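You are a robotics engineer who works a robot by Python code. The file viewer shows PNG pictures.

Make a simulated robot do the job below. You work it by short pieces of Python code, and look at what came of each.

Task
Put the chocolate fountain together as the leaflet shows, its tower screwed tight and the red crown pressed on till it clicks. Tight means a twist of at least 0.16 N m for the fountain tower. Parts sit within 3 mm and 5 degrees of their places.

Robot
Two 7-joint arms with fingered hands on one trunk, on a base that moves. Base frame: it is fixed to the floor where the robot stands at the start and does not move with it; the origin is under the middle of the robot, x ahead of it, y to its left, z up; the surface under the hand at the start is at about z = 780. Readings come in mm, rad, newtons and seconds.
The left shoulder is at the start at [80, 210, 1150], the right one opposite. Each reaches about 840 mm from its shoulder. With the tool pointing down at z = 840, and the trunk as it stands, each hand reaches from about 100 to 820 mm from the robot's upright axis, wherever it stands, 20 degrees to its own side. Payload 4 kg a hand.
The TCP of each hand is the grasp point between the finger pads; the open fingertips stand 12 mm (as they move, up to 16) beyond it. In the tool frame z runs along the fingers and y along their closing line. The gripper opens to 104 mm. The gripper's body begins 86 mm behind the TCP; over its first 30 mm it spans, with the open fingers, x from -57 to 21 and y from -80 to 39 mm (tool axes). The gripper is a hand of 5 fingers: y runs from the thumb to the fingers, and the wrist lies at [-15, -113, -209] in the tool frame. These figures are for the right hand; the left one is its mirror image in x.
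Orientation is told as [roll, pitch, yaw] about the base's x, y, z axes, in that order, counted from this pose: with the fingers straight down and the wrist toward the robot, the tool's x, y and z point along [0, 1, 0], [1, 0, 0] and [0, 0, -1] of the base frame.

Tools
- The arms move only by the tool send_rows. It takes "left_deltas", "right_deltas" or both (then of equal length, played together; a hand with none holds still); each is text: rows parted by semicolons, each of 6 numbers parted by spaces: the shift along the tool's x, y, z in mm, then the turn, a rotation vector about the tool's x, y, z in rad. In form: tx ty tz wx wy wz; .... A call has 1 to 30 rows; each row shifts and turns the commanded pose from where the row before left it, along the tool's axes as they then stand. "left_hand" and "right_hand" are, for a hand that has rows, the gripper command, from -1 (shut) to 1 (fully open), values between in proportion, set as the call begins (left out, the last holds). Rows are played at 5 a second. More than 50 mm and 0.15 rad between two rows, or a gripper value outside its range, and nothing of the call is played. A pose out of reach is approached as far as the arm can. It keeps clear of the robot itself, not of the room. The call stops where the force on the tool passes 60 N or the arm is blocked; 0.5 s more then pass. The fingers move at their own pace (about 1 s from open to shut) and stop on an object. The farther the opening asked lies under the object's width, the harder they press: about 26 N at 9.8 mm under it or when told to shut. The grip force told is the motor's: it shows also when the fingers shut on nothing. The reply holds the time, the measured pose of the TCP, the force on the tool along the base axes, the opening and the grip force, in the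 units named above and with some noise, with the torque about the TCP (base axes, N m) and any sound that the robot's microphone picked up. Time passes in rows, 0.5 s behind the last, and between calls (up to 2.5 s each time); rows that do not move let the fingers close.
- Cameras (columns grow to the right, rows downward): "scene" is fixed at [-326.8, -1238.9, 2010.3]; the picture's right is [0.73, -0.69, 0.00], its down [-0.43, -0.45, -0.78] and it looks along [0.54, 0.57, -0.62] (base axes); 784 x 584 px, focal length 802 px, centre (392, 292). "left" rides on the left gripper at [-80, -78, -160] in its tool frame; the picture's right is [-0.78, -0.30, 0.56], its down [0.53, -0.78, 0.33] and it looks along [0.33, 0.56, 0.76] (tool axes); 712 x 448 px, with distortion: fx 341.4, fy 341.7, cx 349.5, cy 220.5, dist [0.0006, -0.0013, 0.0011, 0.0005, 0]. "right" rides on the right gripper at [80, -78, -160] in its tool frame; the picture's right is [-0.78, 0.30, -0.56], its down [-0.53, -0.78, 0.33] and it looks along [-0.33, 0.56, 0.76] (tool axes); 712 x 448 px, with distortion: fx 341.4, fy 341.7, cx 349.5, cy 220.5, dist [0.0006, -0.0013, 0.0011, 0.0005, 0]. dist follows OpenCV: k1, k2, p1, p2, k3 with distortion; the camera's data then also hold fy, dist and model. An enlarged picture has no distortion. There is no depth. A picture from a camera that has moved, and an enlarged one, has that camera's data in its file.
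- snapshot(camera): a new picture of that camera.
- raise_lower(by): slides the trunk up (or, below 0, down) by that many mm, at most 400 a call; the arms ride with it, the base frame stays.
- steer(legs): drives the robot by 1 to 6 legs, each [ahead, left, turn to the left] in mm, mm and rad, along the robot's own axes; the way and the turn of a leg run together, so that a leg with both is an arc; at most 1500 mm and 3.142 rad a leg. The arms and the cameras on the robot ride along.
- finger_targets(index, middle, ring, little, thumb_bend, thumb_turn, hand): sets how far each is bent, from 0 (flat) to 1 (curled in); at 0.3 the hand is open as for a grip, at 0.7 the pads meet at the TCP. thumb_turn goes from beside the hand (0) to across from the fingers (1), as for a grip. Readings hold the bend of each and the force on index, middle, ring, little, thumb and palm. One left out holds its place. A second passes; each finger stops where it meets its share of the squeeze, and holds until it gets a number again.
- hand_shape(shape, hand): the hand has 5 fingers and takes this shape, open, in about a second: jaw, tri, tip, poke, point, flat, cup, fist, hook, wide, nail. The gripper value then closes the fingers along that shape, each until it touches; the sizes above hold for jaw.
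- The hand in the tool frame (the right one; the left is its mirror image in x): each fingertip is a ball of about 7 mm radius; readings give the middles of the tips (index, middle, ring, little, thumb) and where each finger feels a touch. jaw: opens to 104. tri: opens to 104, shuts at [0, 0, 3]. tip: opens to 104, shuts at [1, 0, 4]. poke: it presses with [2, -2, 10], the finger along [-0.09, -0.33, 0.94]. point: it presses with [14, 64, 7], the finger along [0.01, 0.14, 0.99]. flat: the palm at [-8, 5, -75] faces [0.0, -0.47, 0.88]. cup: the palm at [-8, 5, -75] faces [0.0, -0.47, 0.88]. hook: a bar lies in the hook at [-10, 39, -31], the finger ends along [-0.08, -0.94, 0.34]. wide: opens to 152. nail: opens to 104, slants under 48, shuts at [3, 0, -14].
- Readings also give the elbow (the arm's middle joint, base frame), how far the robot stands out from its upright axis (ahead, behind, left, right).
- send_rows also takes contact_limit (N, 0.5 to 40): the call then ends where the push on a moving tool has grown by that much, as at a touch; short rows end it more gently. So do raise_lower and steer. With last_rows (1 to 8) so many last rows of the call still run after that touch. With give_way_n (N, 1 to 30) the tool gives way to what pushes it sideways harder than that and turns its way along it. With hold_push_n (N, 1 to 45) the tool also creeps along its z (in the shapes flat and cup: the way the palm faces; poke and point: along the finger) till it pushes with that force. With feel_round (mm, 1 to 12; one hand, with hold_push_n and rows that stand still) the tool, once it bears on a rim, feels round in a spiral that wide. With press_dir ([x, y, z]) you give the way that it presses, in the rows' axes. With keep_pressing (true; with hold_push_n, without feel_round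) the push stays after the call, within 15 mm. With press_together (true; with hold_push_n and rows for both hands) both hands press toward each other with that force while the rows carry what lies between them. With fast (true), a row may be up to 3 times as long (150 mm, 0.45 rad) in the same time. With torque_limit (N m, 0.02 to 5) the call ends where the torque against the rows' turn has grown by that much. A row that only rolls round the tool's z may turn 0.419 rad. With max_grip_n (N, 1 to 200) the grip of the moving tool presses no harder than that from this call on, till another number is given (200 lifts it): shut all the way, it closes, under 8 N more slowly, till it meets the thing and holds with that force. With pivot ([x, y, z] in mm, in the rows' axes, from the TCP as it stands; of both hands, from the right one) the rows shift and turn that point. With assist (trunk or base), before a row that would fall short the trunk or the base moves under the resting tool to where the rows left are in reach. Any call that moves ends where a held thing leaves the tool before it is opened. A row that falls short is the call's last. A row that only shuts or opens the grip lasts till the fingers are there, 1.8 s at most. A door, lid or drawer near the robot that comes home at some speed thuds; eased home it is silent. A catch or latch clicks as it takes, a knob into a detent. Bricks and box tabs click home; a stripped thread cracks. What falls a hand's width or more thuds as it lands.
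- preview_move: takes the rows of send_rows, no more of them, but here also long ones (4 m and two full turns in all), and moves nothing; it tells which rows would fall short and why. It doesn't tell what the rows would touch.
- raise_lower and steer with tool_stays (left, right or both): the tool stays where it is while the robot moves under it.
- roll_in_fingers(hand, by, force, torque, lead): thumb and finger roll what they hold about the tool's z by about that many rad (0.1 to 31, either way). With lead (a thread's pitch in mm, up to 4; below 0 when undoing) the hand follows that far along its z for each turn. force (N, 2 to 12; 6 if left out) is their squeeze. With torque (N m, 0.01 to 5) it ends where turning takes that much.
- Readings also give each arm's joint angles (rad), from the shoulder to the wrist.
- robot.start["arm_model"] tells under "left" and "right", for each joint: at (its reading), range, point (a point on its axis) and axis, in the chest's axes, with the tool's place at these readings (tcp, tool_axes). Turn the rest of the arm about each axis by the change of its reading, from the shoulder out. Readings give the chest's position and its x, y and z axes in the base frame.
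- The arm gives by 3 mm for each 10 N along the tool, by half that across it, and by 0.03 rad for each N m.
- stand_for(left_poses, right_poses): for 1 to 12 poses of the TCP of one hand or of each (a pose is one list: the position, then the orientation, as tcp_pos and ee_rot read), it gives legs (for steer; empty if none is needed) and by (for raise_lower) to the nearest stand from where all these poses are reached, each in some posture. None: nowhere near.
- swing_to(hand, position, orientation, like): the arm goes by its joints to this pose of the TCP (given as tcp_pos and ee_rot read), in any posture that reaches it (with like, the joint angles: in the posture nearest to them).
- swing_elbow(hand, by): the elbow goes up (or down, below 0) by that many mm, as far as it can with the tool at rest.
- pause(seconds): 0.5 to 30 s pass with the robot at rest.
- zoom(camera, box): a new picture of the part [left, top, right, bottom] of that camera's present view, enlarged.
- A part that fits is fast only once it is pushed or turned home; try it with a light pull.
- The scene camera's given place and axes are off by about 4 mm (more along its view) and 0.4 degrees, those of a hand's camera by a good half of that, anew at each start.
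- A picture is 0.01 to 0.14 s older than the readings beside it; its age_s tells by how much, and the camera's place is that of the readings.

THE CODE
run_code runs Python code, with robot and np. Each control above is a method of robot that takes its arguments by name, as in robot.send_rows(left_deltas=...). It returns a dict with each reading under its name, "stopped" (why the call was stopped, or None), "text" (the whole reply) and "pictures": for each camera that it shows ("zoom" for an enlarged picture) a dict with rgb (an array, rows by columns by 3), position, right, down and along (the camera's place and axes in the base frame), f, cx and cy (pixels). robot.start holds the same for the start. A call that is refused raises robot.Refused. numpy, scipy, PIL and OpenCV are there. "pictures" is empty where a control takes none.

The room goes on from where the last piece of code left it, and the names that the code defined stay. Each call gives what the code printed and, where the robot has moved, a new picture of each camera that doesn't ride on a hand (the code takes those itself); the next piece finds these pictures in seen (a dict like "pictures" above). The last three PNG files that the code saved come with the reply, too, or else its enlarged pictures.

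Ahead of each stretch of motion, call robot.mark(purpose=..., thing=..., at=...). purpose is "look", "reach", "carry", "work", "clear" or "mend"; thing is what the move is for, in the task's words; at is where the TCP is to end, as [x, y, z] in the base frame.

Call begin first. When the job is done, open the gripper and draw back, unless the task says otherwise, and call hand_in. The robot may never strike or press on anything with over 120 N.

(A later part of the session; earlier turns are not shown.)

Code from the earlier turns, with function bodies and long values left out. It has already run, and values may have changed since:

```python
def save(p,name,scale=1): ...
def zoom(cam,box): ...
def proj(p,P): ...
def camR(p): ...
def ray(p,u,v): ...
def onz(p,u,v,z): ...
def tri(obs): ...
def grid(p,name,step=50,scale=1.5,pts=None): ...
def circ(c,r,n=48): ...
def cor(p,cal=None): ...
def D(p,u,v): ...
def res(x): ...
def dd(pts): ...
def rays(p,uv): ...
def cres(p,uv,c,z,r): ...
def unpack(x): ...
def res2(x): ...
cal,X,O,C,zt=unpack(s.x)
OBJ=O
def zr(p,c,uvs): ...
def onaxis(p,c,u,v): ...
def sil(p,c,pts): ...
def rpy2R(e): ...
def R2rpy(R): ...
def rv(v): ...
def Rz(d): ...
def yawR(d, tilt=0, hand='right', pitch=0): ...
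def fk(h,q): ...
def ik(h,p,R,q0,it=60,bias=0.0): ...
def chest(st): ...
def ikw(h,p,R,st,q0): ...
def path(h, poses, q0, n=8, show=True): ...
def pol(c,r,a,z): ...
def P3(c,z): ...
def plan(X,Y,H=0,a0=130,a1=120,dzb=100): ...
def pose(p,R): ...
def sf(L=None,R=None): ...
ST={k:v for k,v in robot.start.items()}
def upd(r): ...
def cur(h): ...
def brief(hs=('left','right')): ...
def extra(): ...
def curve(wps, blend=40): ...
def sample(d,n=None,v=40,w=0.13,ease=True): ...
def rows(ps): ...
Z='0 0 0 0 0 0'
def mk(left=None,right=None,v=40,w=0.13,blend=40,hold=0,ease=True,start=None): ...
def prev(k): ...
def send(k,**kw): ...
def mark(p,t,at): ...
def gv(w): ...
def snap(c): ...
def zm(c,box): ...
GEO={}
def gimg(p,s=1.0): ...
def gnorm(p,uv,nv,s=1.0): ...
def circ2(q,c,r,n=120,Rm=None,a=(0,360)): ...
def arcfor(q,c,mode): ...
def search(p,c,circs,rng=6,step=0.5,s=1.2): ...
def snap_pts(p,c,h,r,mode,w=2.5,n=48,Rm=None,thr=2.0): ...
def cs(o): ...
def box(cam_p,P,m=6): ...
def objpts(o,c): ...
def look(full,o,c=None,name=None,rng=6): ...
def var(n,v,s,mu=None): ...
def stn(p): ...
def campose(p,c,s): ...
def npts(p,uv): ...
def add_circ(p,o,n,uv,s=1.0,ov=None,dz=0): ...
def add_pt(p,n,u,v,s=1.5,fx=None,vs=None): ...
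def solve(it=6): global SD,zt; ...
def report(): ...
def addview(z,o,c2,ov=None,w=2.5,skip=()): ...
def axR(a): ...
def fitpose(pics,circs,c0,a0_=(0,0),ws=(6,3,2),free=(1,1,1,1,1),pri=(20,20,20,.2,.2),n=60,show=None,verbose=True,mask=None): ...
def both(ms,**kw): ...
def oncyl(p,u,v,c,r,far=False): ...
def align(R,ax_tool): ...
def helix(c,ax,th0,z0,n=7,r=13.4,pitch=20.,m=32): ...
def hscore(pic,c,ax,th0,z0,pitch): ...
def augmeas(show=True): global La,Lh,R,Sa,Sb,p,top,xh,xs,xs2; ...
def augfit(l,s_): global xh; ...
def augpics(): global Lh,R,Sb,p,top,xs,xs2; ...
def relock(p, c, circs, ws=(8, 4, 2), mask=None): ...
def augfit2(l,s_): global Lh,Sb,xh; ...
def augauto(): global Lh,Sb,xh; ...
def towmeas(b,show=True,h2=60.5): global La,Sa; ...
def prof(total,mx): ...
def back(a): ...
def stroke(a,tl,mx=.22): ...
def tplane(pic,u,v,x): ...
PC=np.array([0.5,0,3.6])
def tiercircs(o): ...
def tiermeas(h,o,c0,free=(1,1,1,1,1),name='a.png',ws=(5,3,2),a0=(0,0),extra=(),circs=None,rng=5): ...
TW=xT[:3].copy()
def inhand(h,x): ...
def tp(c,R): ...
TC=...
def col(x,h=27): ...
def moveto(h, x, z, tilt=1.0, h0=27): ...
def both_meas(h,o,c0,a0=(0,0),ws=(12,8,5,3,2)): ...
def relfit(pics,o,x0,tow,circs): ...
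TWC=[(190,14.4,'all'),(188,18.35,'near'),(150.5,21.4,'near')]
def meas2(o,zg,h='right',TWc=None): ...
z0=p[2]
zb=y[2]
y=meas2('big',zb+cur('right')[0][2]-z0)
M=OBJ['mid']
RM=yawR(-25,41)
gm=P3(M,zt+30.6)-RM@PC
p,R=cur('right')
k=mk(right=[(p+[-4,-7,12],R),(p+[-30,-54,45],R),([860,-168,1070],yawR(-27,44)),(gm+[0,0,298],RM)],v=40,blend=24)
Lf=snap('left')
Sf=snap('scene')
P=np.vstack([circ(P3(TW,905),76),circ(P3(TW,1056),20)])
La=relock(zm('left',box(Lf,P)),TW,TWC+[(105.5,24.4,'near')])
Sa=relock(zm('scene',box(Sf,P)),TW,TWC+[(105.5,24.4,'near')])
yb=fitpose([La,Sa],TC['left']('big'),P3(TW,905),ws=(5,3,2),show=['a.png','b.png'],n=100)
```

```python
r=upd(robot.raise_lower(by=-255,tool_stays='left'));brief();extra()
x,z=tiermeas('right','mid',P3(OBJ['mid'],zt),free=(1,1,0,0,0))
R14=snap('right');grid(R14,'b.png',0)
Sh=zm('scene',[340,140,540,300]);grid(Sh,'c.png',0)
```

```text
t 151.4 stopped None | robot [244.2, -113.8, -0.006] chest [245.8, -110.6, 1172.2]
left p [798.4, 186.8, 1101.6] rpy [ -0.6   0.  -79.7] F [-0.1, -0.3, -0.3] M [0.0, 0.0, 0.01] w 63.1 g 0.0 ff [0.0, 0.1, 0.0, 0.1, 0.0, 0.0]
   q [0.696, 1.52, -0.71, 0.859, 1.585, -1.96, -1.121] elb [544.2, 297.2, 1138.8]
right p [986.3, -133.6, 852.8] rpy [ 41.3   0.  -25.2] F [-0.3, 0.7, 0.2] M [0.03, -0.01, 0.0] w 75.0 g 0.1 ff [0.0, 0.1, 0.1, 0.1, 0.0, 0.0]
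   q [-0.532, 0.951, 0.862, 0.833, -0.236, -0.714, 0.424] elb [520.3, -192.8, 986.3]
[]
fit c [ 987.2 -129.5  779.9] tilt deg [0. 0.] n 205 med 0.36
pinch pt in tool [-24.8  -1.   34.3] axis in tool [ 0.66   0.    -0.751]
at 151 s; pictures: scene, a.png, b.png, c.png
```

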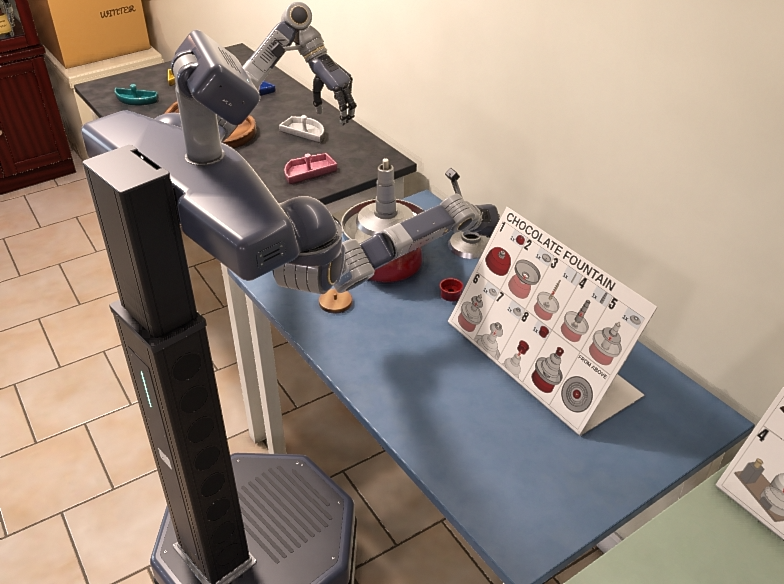

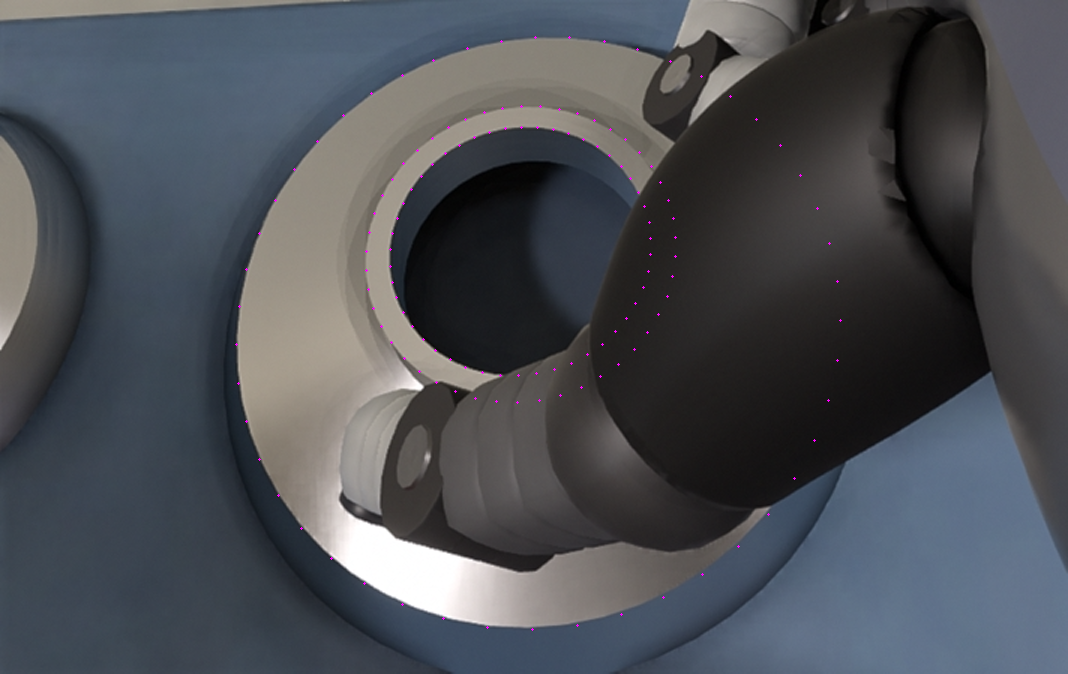

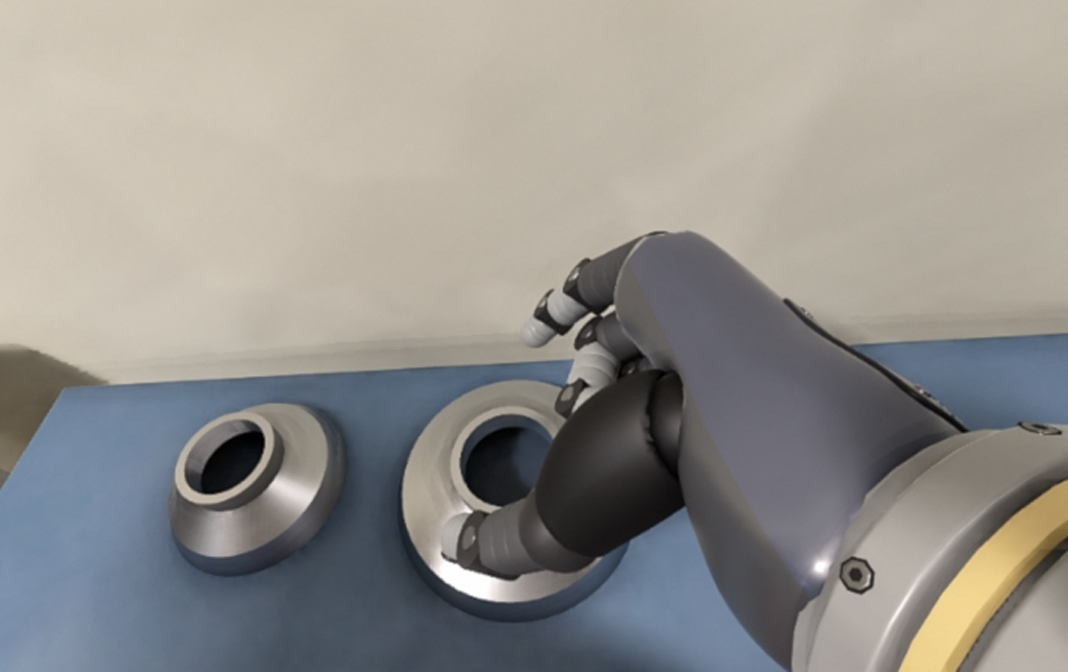

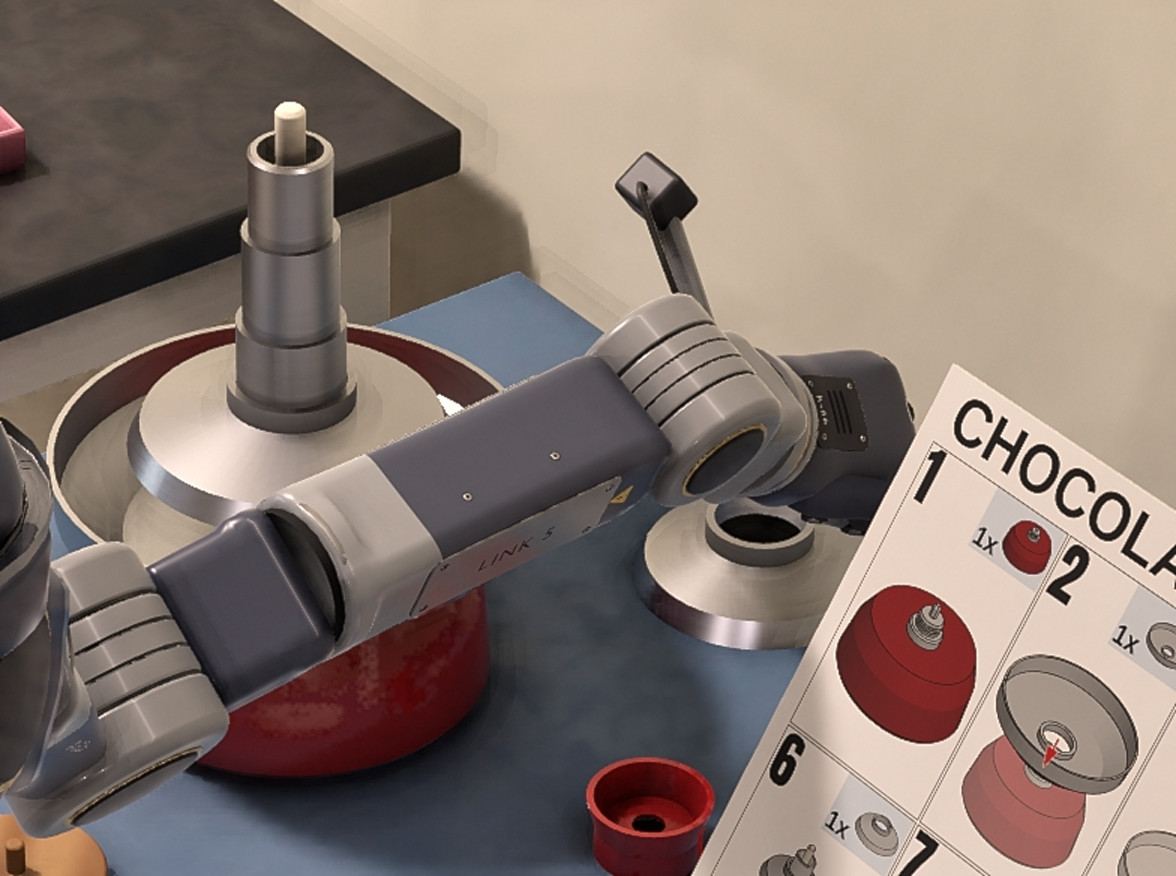

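```python
import inspect
print(cur('right')); print(cur('left'))
print(OBJ, PC, gm, RM, TW)
print(GEO)
```

```text
(array([ 986.3, -133.6,  852.8]), array([[ 3.19942712e-01,  9.04751663e-01,  2.81178038e-01],
       [ 6.79600564e-01, -4.25939465e-01,  5.97259278e-01],
       [ 6.60136148e-01, -2.77555756e-17, -7.51145969e-01]]))
(array([ 798.4,  186.8, 1101.6]), array([[ 9.83830942e-01,  1.78829187e-01, -9.83863738e-03],
       [ 1.78820246e-01, -9.83880136e-01, -1.78826207e-03],
       [-9.99983333e-03, -8.67361738e-19, -9.99950000e-01]]))
{'small': array([1012.33736616,    3.65379646]), 'mid': array([ 987.02706088, -129.17487282]), 'big': array([ 571.7897272 , -600.47610063]), 'bowl': array([ 569.43391706, -271.07616144]), 'crown': array([ 798.71862126, -237.47176248]), 'tower': array([ 903.07452032, -249.96537507]), 'base': array([774.57095653, -32.62013723]), 'auger': array([577.05786818, -69.16564626])} [0.5 0.  3.6] [ 985.86943876 -131.65740146  812.88084581] [[ 0.31895405  0.90630779  0.27726253]
 [ 0.68399917 -0.42261826  0.59459141]
 [ 0.65605903  0.         -0.75470958]] [775.08069496 -31.2890786  865.14109083]
{'small': {'col_o': [np.float64(33.9227266453682), np.float64(22.96407302717874)], 'col_i': [np.float64(33.931856063206126), np.float64(18.884337279663313)], 'col_b': [np.float64(23.250157506859225), np.float64(22.952006919683782)], 'sh': [np.float64(11.973152951027723), np.float64(39.95831311434504)], 'bot': [np.float64(-0.001440400910801108), np.float64(45.92009933920406)]}, 'mid': {'col_o': [np.float64(33.89246344815206), np.float64(25.939622953461505)], 'col_i': [np.float64(33.91582333980968), np.float64(21.8381614661491)], 'col_b': [np.float64(23.286326525308105), np.float64(25.928570534740807)], 'sh': [np.float64(11.91060790418478), np.float64(53.9460990564198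)], 'bot': [np.float64(0.004986459486371678), np.float64(59.86895297993052)]}, 'big': {'col_o': [np.float64(33.9338140011715), np.float64(28.875846263427935)], 'col_i': [np.float64(33.95642464861159), np.float64(24.773966721045053)], 'col_b': [np.float64(23.40364605605491), np.float64(28.85754677385466)], 'sh': [np.float64(11.949478250731978), np.float64(67.83073469279266)], 'bot': [np.float64(-0.0055147805058481545), np.float64(73.77731990347033)]}, 'bowl': {'rim_o': [np.float64(46.009087617267134), np.float64(109.86099791687677)], 'rim_i': [np.float64(46.000554600560136), np.float64(106.74181885809601)], 'wall_i': [np.float64(24.123711925985084), np.float64(104.92477557998538)], 'wall_o': [np.float64(23.822830584836463), np.float64(109.48941760838119)], 'floor': [np.float64(3.9793182711506185), np.float64(76.88441122105493)], 'hub_o': [np.float64(11.635298731819084), np.float64(29.964877224437863)], 'hub_i': [np.float64(11.713892898046133), np.float64(24.416347762603042)]}, 'crown': {'top_o': [np.float64(29.97090838902734), np.float64(27.982074859496006)], 'top_i': [np.float64(29.984828248180442), np.float64(24.948899545247265)], 'floor': [np.float64(14.054816911245137), np.float64(20.231338415068315)], 'hole': [np.float64(14.300338781145497), np.float64(7.453573123587273)], 'bot': [np.float64(2.2178898413253666e-05), np.float64(23.912650897764205)]}, 'tower': {'top_i': [np.float64(189.91410833296544), np.float64(14.536188591754955)]}, 'base': {'top': [np.float64(74.83739115660038), np.float64(75.90871046830884)], 'boss_t': [np.float64(100.95527918348864), np.float64(15.717055990036119)], 'fl_t': [np.float64(86.3769249350749), np.float64(22.127172976060614)], 'fl_b': [np.float64(73.9677098461105), np.float64(23.32795942052009)]}, 'auger': {'stand_t': [np.float64(10.79295805570413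), np.float64(39.617267771045654)]}}
at 151 s; pictures: none, as the robot has not moved
```

```python
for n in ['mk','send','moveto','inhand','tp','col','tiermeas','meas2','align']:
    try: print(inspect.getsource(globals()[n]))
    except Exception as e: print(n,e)
from PIL import Image
pr=snap('right'); ps=snap('scene')
print(type(pr), pr.keys() if hasattr(pr,'keys') else '')
Image.fromarray(pr['rgb']).resize((1068,672)).save('a.png'); Image.fromarray(ps['rgb']).resize((1176,876)).save('b.png')
```

```text
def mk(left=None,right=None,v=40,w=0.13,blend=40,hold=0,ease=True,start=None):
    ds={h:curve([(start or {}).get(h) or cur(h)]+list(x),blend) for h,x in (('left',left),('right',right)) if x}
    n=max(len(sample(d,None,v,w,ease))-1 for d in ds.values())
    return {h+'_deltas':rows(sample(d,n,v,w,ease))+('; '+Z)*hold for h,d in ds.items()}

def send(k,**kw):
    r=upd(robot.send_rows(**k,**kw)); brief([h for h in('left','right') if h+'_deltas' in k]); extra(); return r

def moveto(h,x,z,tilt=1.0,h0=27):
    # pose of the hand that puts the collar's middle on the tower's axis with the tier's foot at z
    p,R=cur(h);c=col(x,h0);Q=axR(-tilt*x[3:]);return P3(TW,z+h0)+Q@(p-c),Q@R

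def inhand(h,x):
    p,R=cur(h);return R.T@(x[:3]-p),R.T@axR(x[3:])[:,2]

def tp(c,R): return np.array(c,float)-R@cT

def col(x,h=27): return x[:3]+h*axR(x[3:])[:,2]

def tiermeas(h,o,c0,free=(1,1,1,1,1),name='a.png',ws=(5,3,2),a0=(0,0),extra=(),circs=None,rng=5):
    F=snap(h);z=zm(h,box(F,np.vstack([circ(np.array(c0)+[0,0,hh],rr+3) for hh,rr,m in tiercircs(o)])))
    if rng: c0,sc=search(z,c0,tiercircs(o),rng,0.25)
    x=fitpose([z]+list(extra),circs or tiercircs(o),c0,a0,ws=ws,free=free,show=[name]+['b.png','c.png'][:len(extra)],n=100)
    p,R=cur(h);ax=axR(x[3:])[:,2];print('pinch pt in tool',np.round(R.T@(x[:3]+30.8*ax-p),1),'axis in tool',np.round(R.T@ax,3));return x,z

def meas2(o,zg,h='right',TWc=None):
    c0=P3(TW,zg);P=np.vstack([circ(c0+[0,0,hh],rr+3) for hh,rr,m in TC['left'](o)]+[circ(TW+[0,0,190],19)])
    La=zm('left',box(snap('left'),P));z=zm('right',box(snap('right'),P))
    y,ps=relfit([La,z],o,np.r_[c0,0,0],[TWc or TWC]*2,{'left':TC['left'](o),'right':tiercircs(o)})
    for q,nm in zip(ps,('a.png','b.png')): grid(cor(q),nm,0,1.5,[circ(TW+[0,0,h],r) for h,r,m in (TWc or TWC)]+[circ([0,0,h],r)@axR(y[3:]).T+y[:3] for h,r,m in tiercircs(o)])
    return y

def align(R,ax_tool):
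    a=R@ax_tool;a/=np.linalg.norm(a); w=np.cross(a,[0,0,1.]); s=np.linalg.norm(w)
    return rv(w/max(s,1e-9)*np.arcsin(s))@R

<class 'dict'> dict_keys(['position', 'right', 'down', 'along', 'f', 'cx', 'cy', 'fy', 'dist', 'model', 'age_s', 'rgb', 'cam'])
at 151 s; pictures: a.png, b.png
```

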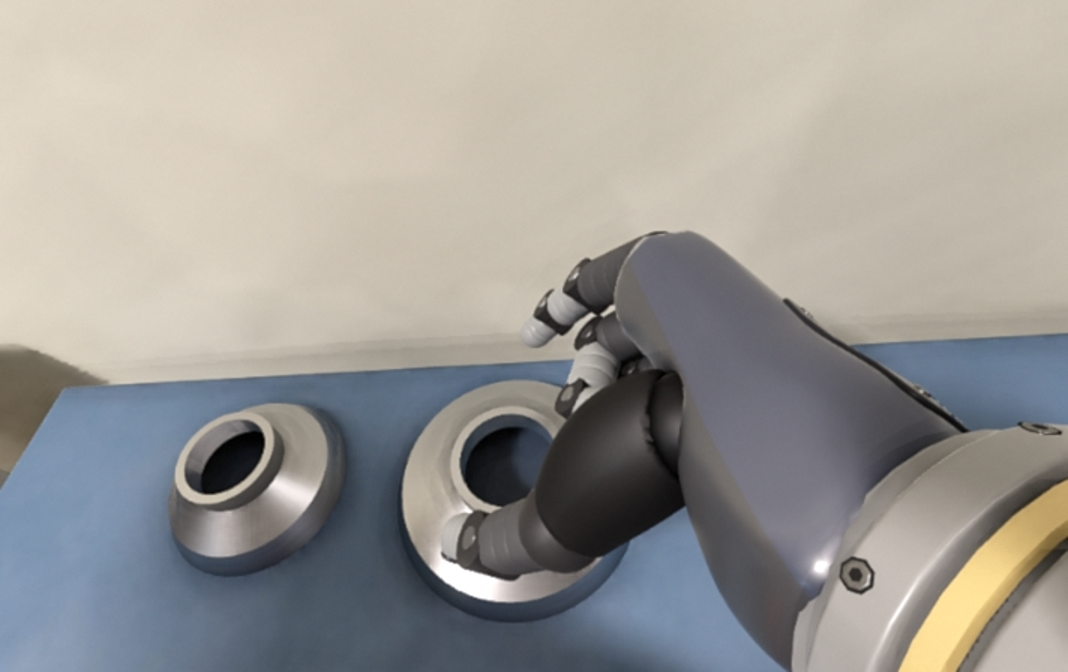

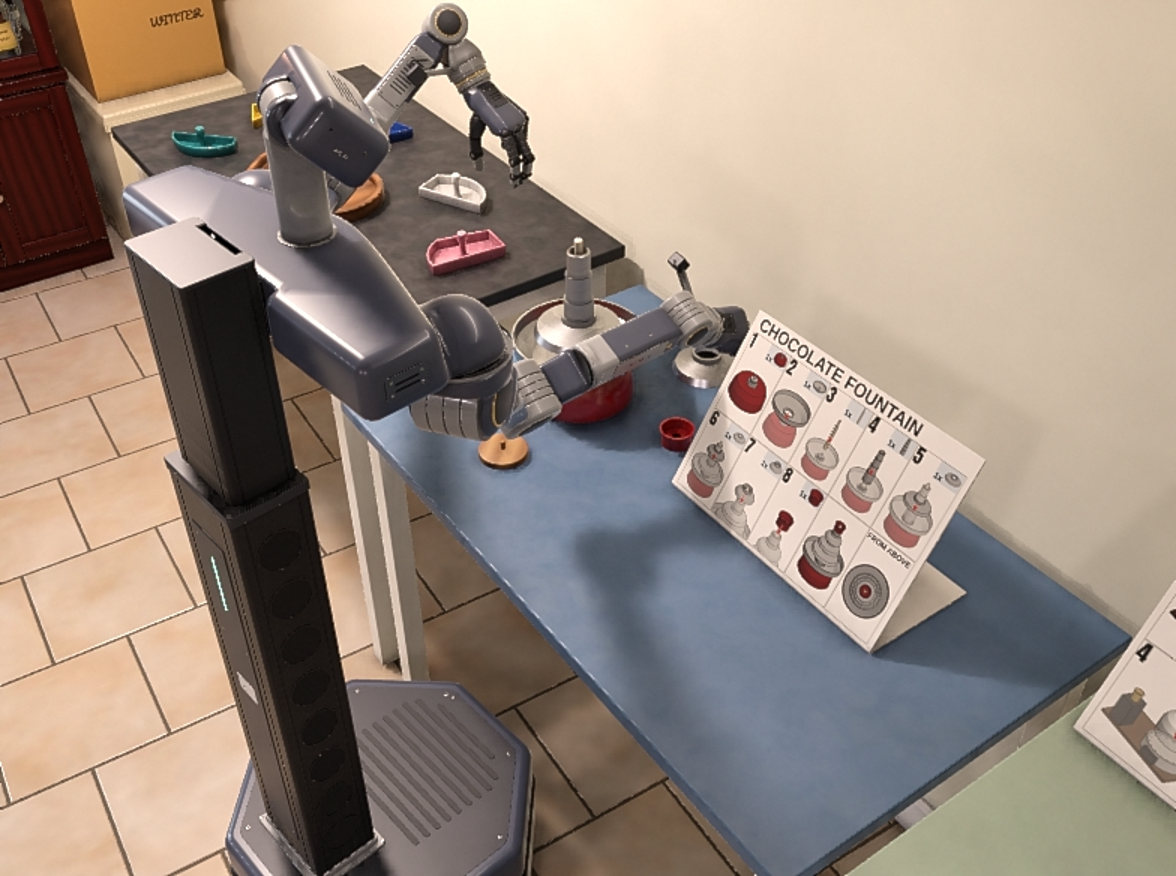

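```python
OBJ['mid']=np.array([987.2,-129.5])
gm=P3(OBJ['mid'],zt+30.6)-RM@PC
mark('reach','middle tier',gm)
k=mk(right=[(gm,RM)],v=12)
print(k); prev(k)
r=send(k,right_hand=gv(70),contact_limit=6)
x,z=tiermeas('right','mid',P3(OBJ['mid'],zt),free=(1,1,1,0,0))
print(x)
```

```text
{'right_deltas': '-2.67 -0.10 3.25 0.0003 -0.0006 -0.0003; -6.66 -0.24 8.13 0.0006 -0.0014 -0.0007; -6.65 -0.24 8.14 0.0006 -0.0014 -0.0007; -6.64 -0.24 8.15 0.0006 -0.0014 -0.0007; -2.65 -0.10 3.26 0.0003 -0.0006 -0.0003'}
{'right_deltas': 5}
every row is in reach
right fingertips at the last pose, as now bent (base frame): [[1027.0, -149.0, 811.0], [967.0, -165.0, 843.0], [956.0, -179.0, 839.0], [950.0, -191.0, 837.0], [946.0, -112.0, 811.0]]
t 154.1 stopped None | robot [244.2, -113.8, -0.006] chest [245.7, -110.6, 1172.2]
right p [985.1, -132.6, 814.3] rpy [ 40.8   0.  -25.1] F [-0.1, -0.2, 0.0] M [-0.01, -0.02, 0.02] w 71.4 g 0.1 ff [0.1, 0.1, 0.0, 0.0, 0.0, 0.0]
   q [-0.499, 0.925, 0.857, 0.719, -0.218, -0.607, 0.412] elb [519.7, -202.0, 981.8]
["right joints allow a turn about the tool's z of: [0.873, -1.047]"]
fit c [ 988.2 -128.9  779.8] tilt deg [-0. -0.] n 252 med 0.2
pinch pt in tool [1.2 1.3 5.9] axis in tool [ 0.653 -0.    -0.757]
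[ 9.88233431e+02 -1.28862836e+02  7.79835685e+02 -5.26490118e-08
 -2.05533870e-08]
at 154 s; pictures: scene, a.png
```

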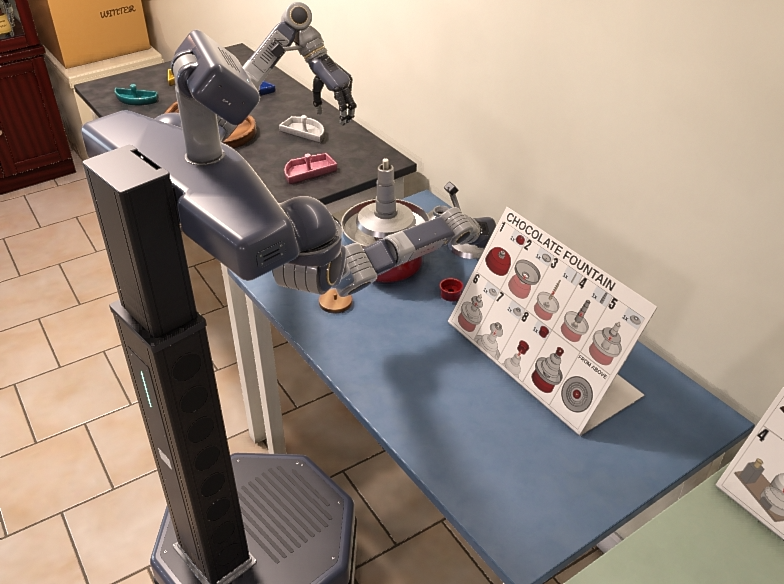

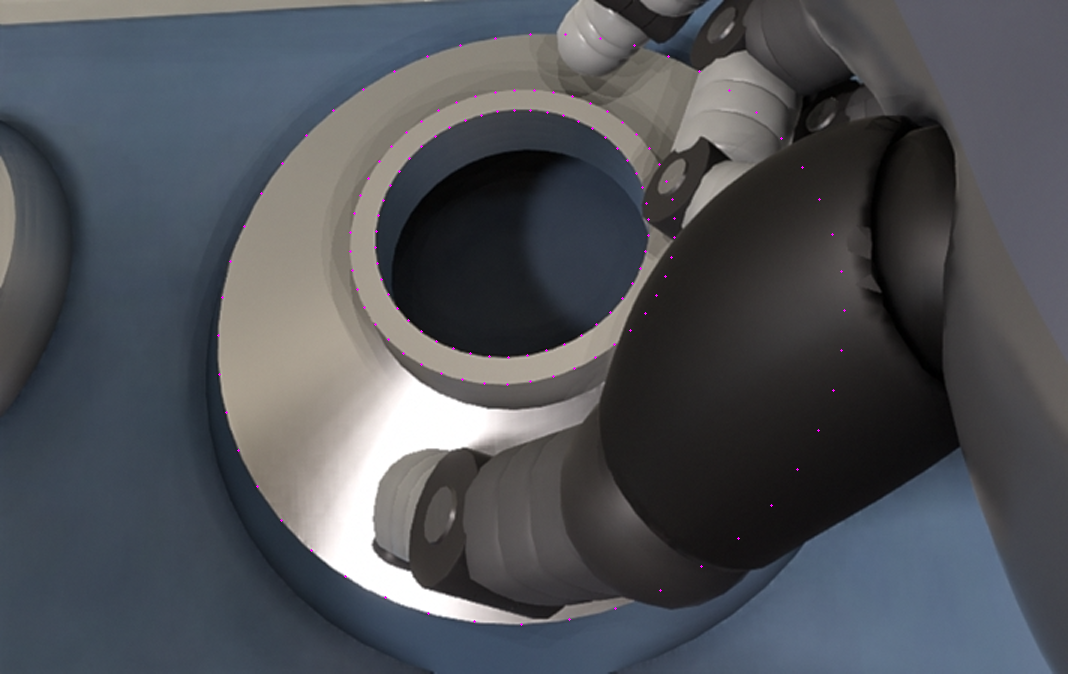

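```python
p,R=cur('right')
mark('reach','middle tier',p+R@[1.0,1.0,2.5])
r=send({'right_deltas':'1.0 1.0 2.5 0 0 0'},right_hand=gv(62))
mark('work','middle tier',cur('right')[0])
r=send({'right_deltas':Z+'; '+Z},right_hand=-1,max_grip_n=14)
x,z=tiermeas('right','mid',P3(OBJ['mid'],zt),free=(1,1,1,1,1))
print(r['right_fingertips'])
```

```text
t 154.8 stopped None | robot [244.2, -113.8, -0.006] chest [245.8, -110.6, 1172.2]
right p [987.9, -131.2, 813.6] rpy [ 40.8   0.  -25.1] F [-0.7, 0.4, -0.4] M [-0.02, 0.02, 0.01] w 61.1 g 0.0 ff [0.0, 0.0, 0.0, 0.1, 0.0, 0.1]
   q [-0.494, 0.934, 0.855, 0.7, -0.225, -0.597, 0.417] elb [518.8, -201.2, 981.9]
["right joints allow a turn about the tool's z of: [0.873, -1.047]"]
t 156.3 stopped None | robot [244.2, -113.8, -0.006] chest [245.7, -110.6, 1172.2]
right p [987.7, -131.2, 813.5] rpy [ 40.8   0.  -25.1] F [-0.5, -0.4, 0.9] M [0.02, 0.0, 0.05] w 44.7 g 13.7 ff [13.4, 0.0, 0.0, 0.1, 13.5, 0.0]
   q [-0.494, 0.934, 0.855, 0.7, -0.225, -0.597, 0.415] elb [518.8, -201.2, 981.9]
["right joints allow a turn about the tool's z of: [0.873, -1.047]"]
fit c [ 986.6 -128.1  778.9] tilt deg [-0.08 -0.12] n 235 med 0.19
pinch pt in tool [-0.8 -2.3  4.4] axis in tool [ 0.652 -0.    -0.759]
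[[0.5, 28.1, 3.5], [-9.7, -3.8, -55.1], [-24.9, -7.1, -62.9], [-35.9, -6.8, -67.1], [0.6, -31.5, 3.5]]
at 156 s; pictures: scene, a.png
```

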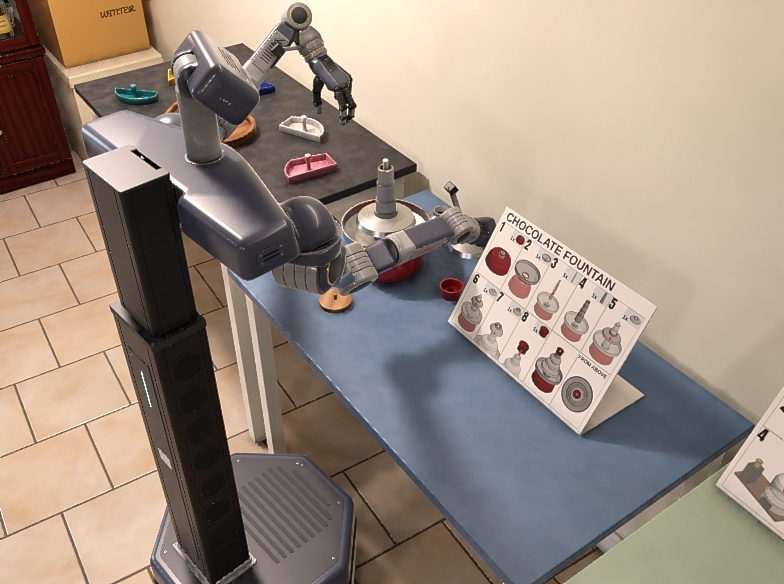

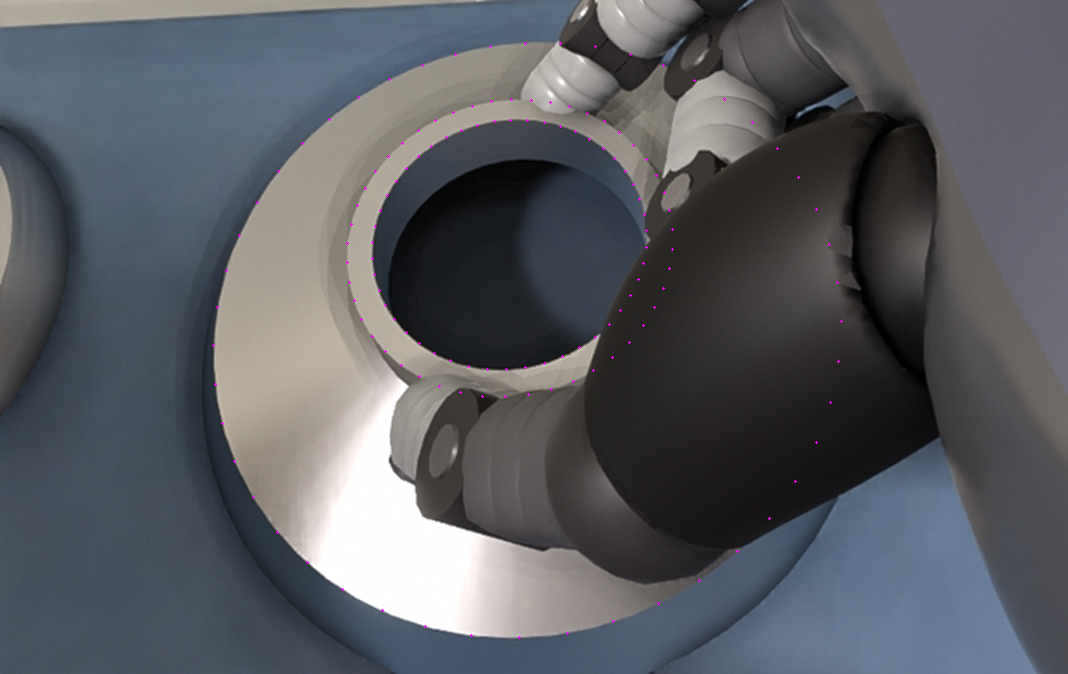

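```python
p,R=cur('right')
mark('carry','middle tier',p+[0,0,30])
r=send(mk(right=[(p+[0,0,30],R)],v=10))
x,z=tiermeas('right','mid',x[:3]+[0,0,30],free=(1,1,1,1,1))
cT,aT=inhand('right',x); print(cT,aT)
```

```text
t 157.4 stopped None | robot [244.2, -113.8, -0.006] chest [245.9, -110.6, 1172.2]
right p [986.3, -132.4, 841.7] rpy [ 40.8   0.  -25.1] F [0.1, 0.0, -1.2] M [0.03, 0.02, -0.03] w 44.2 g 13.8 ff [13.4, 0.1, 0.0, 0.0, 13.4, 0.0]
   q [-0.517, 0.951, 0.846, 0.78, -0.246, -0.681, 0.44] elb [521.9, -191.5, 985.9]
["right joints allow a turn about the tool's z of: [0.873, -1.047]"]
fit c [ 985.9 -129.7  807.6] tilt deg [0.04 0.35] n 236 med 0.2
pinch pt in tool [-0.3 -1.5  4.1] axis in tool [ 0.658 -0.002 -0.753]
[-20.56508786  -1.46551062  27.29074396] [ 0.65775489 -0.00202532 -0.75322931]
at 157 s; pictures: scene, a.png
```

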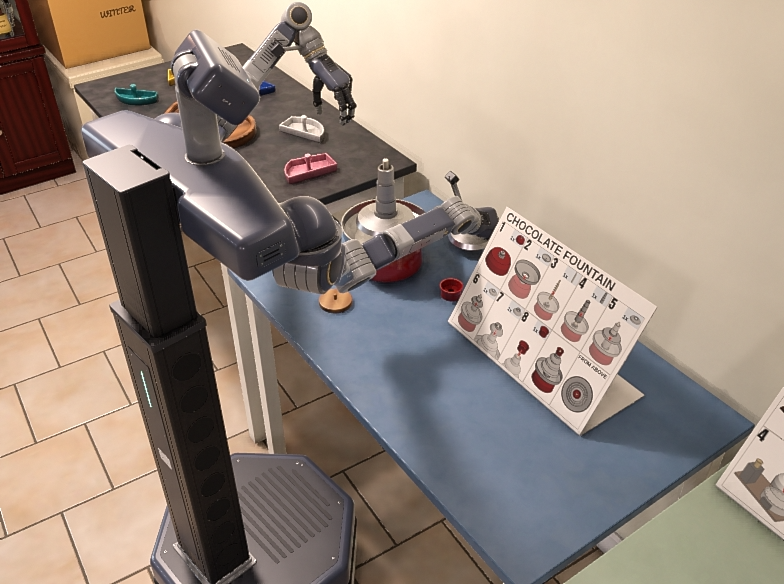

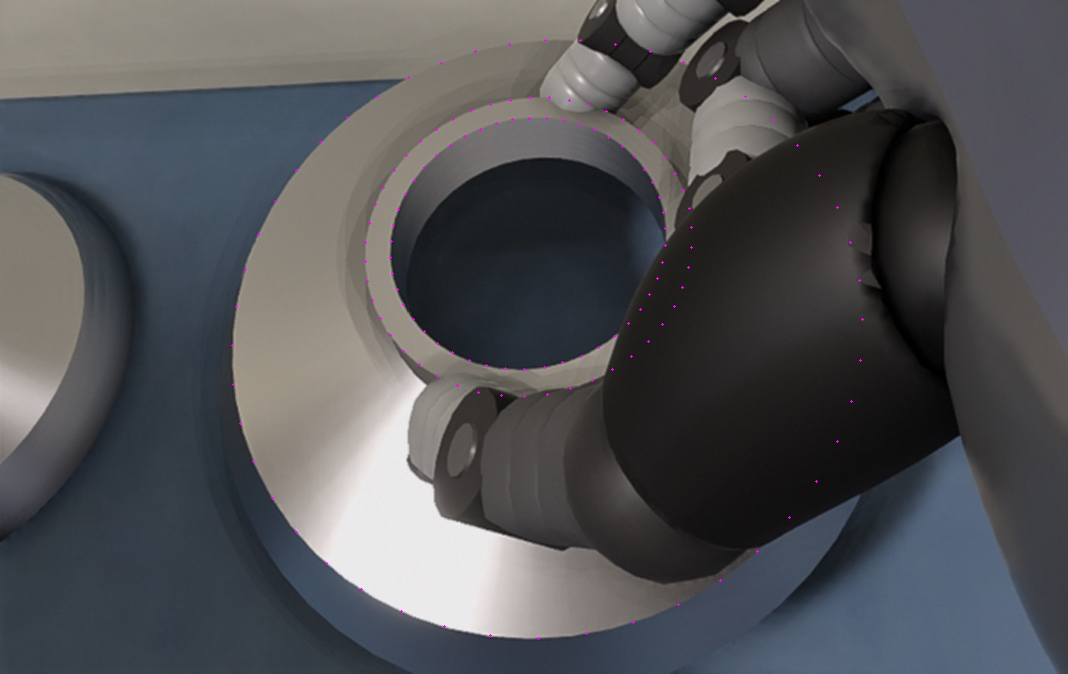

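```python
p,R=cur('right'); R0=align(R,aT)
q0=np.array(ST['right_joint angles'])
stand=(241,-112,0,22)
for dy in (0,15,30,-15):
    Rt=Rz(dy)@R0 if True else None
    print('--- dy',dy, np.round(Rt,2).tolist())
    try:
        path('right',[('up',tp([960,-125,1060],R0),R0,stand),('over',tp(P3(TW,1098),Rt),Rt,stand),('seat',tp(P3(TW,950),Rt),Rt,stand)],q0)
    except Exception as e: print(e)
```

```text
--- dy 0 [[0.32, 0.91, 0.28], [0.68, -0.42, 0.6], [0.66, -0.0, -0.75]]
r over err 0/0 [-1.06  1.14  0.59  1.7  -0.7  -1.62  0.73] elb [ 443.  -84. 1033.] wr [ 610. -121. 1280.]
r seat err 0/0 [-1.18  0.71  0.76  1.76 -0.5  -1.31  0.87] elb [ 383. -145.  936.] wr [ 610. -121. 1132.]
--- dy 15 [[0.13, 0.98, 0.11], [0.74, -0.18, 0.65], [0.66, -0.0, -0.75]]
r over err 0/0 [-0.96  1.17  0.65  1.68 -0.44 -1.69  0.48] elb [ 468.  -92. 1042.] wr [ 639. -161. 1280.]
r seat err 0/0 [-1.09  0.76  0.85  1.74 -0.22 -1.37  0.49] elb [ 403. -140.  947.] wr [ 639. -161. 1132.]
--- dy 30 [[-0.06, 1.0, -0.06], [0.75, 0.09, 0.66], [0.66, -0.0, -0.75]]
r over err 0/0 [-0.86  1.22  0.71  1.59 -0.23 -1.79  0.26] elb [ 496. -104. 1057.] wr [ 677. -192. 1280.]
r seat err 0/0 [-0.97  0.85  0.9   1.65 -0.03 -1.5   0.17] elb [ 434. -134.  965.] wr [ 677. -192. 1132.]
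--- dy -15 [[0.49, 0.76, 0.42], [0.58, -0.64, 0.5], [0.66, -0.0, -0.75]]
r over err 0/0 [-1.14  1.13  0.53  1.64 -0.96 -1.59  1.02] elb [ 425.  -77. 1030.] wr [ 592.  -75. 1280.]
r seat err 0/0 [-1.23  0.72  0.67  1.7  -0.8  -1.33  1.23] elb [ 374. -143.  936.] wr [ 592.  -75. 1132.]
at 157 s; pictures: none, as the robot has not moved
```

```python
Rt=Rz(20)@R0; Rh=Rz(8)@R0
wp=[(tp([968,-124,985],R0),R0),(tp([905,-97,1102],Rh),Rh),(tp(P3(TW,1102),Rt),Rt),(tp(P3(TW,1043),Rt),Rt)]
k=mk(right=wp,v=34,blend=25)
print(len(k['right_deltas'].split(';'))); prev(k)
# simulate the path of the tier's foot
from scipy.spatial.transform import Rotation as Rot
def simu(k,h):
    p,R=cur(h);o=[]
    for row in k[h+'_deltas'].split(';'):
        v=np.array(row.split(),float);p=p+R@v[:3];R=R@Rot.from_rotvec(v[3:]).as_matrix();o.append((p.copy(),R.copy()))
    return o
for p_,R_ in simu(k,'right'):
    f=p_+R_@cT; print(np.round(f),round(np.linalg.norm(f[:2]-TW[:2]),1))
```

```text
17
{'right_deltas': 17}
every row is in reach
right fingertips at the last pose, as now bent (base frame): [[805.0, -33.0, 1074.0], [769.0, -79.0, 1116.0], [766.0, -94.0, 1110.0], [764.0, -107.0, 1106.0], [745.0, -29.0, 1075.0]]
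[ 985. -129.  821.] 231.3
[ 982. -128.  847.] 228.6
[ 979. -127.  879.] 225.2
[ 975. -126.  912.] 221.8
[ 972. -125.  944.] 218.3
[ 968. -124.  977.] 213.8
[ 956. -119. 1007.] 201.3
[ 941. -112. 1035.] 184.8
[ 926. -106. 1063.] 168.3
[ 910.  -99. 1091.] 150.5
[ 883.  -86. 1102.] 120.7
[ 853.  -71. 1102.] 87.9
[ 824.  -56. 1102.] 55.1
[ 795.  -41. 1102.] 22.3
[ 775.  -31. 1082.] 0.3
[ 775.  -31. 1056.] 0.1
[ 775.  -31. 1043.] 0.1
at 157 s; pictures: scene
```

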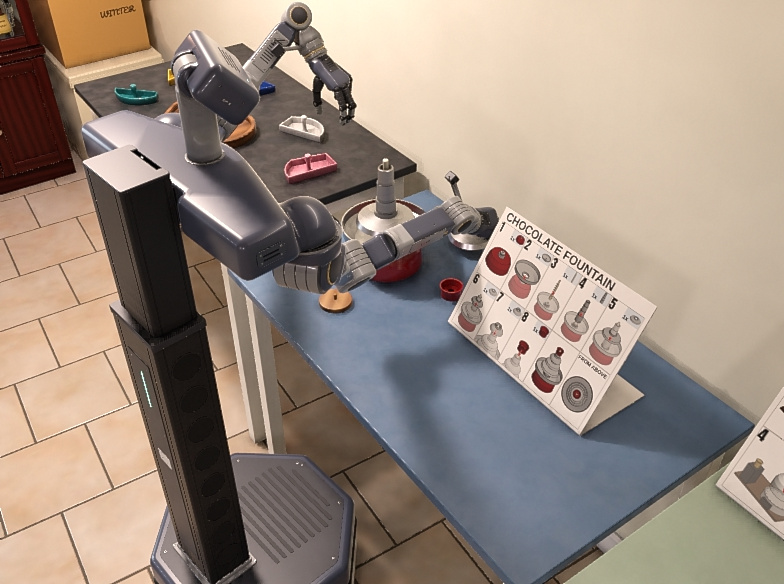

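```python
k=mk(right=wp,v=30,blend=25)
mark('carry','middle tier',wp[-1][0])
r=send(k)
p,R=cur('right');print('foot by hand',p+R@cT)
y=meas2('mid',(p+R@cT)[2])
print(y)
```

```text
t 161.5 stopped None | robot [244.2, -113.8, -0.006] chest [245.8, -110.4, 1169.8]
right p [776.4, -33.4, 1077.3] rpy [41.4 -0.3 -5.1] F [0.7, -0.2, -1.4] M [0.0, -0.02, -0.01] w 44.2 g 13.6 ff [13.3, 0.1, 0.1, 0.0, 13.2, 0.0]
   q [-0.981, 1.044, 0.744, 1.717, -0.298, -1.623, 0.386] elb [449.4, -105.9, 1007.4]
["right joints allow a turn about the tool's z of: [1.745, -3.665]"]
foot by hand [ 775.34430963  -30.65895003 1043.22321276]
left shift -9.2 -5.4
right shift 0.7 -3.0
left [-1.96  1.93] 1042.6 [-0.08 -0.38]
right [-1.97  0.74] 1043.0 [-0.23 -0.16]
fit c [ 773.8  -30.2 1042.1] tilt deg [-0.53  0.03] n 595 med 0.48
joint [-1.58  1.09]
[ 7.73753467e+02 -3.02120498e+01  1.04209844e+03 -9.30872945e-03
  5.76973242e-04]
at 162 s; pictures: scene, a.png, b.png
```

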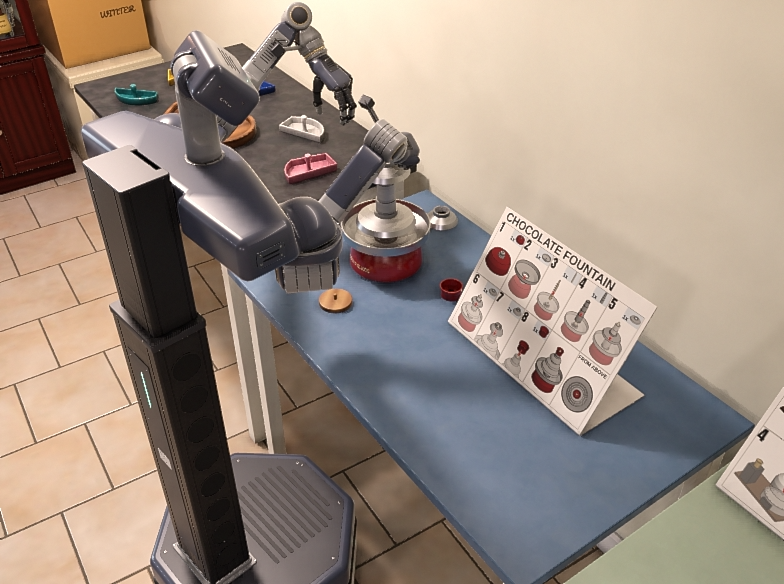

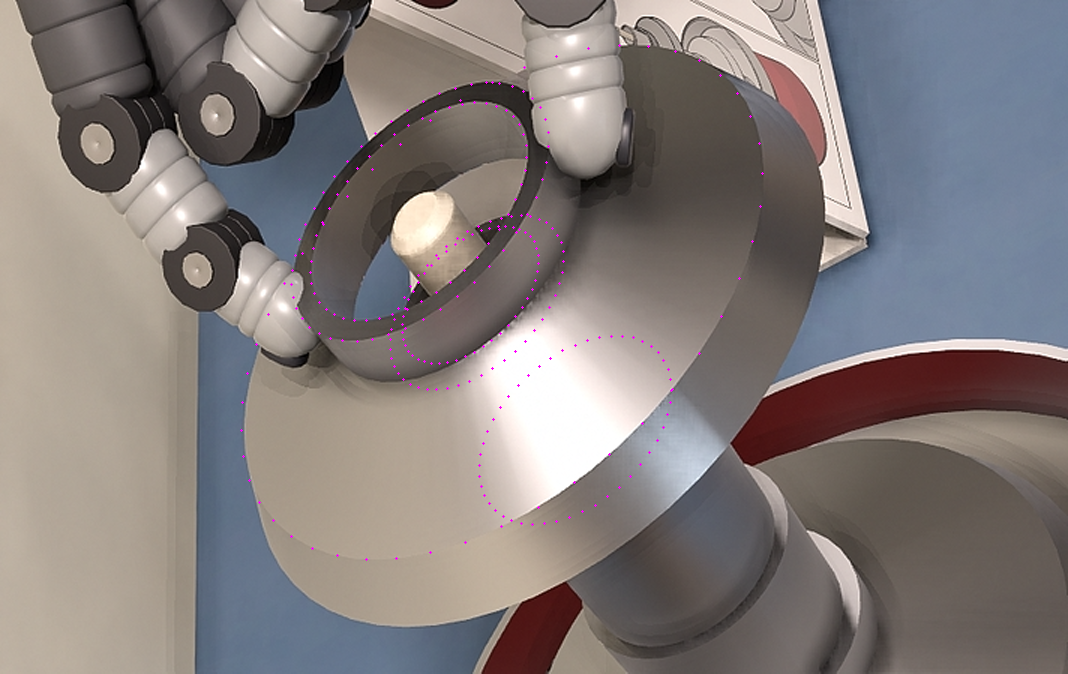

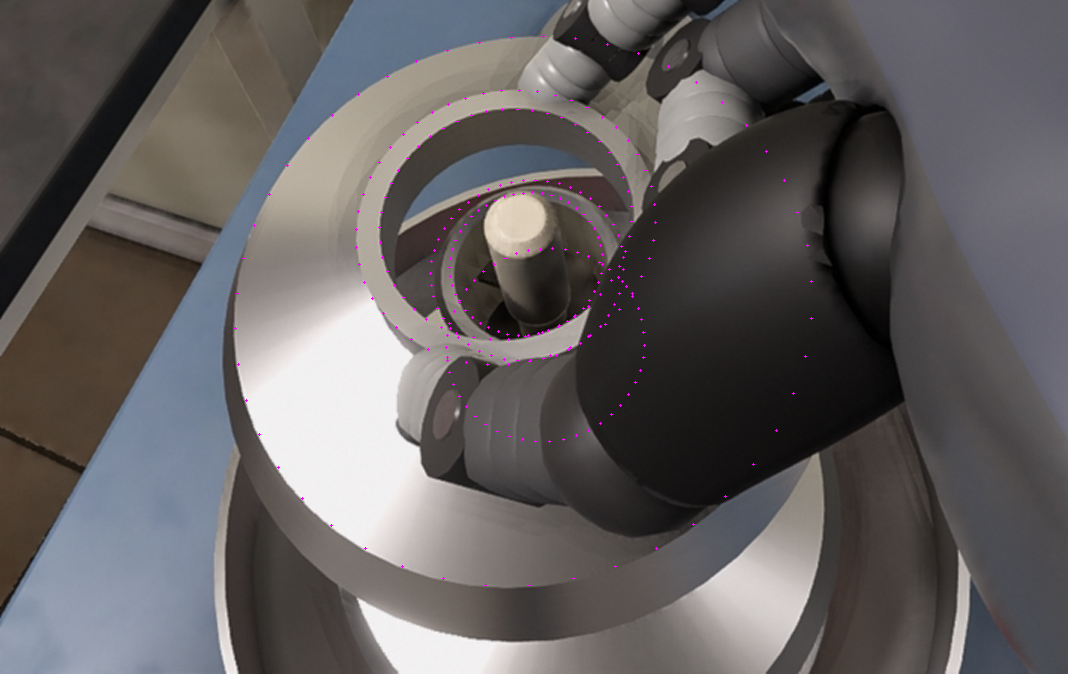

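```python
p,R=cur('right')
pt=p+np.array([0.9,-0.6,0]); pe=pt+[0,0,1000-1042.6]
mark('carry','middle tier',pe)
k=mk(right=[(pt+[0,0,-4],R),(pe,R)],v=7,blend=3)
r=send(k,contact_limit=4)
p,R=cur('right');print('foot by hand',p+R@cT)
y=meas2('mid',(p+R@cT)[2])
print(y)
```

```text
t 163.7 stopped None | robot [244.2, -113.8, -0.006] chest [245.2, -110.4, 1172.5]
right p [777.9, -33.1, 1034.6] rpy [41.3 -0.2 -5.1] F [-0.4, -0.3, -0.7] M [0.02, 0.04, 0.01] w 44.2 g 14.1 ff [13.3, 0.0, 0.1, 0.0, 13.4, 0.0]
   q [-1.018, 0.93, 0.812, 1.728, -0.236, -1.527, 0.372] elb [434.3, -119.4, 981.3]
["right joints allow a turn about the tool's z of: [2.793, -3.665]"]
foot by hand [ 776.8043322   -30.4237984  1000.51932038]
left shift -4.4 -6.9
right shift 2.9 -5.1
left [0.73 1.17] 1000.4 [-0.17 -0.61]
right [-0.59 -0.3 ] 1000.4 [-0.22 -0.27]
fit c [775.7 -30.7 999.5] tilt deg [ 0.36 -0.44] n 569 med 0.46
joint [0.79 0.33]
[ 7.75705812e+02 -3.07495234e+01  9.99543295e+02  6.21896250e-03
 -7.59803750e-03]
at 164 s; pictures: scene, a.png, b.png
```

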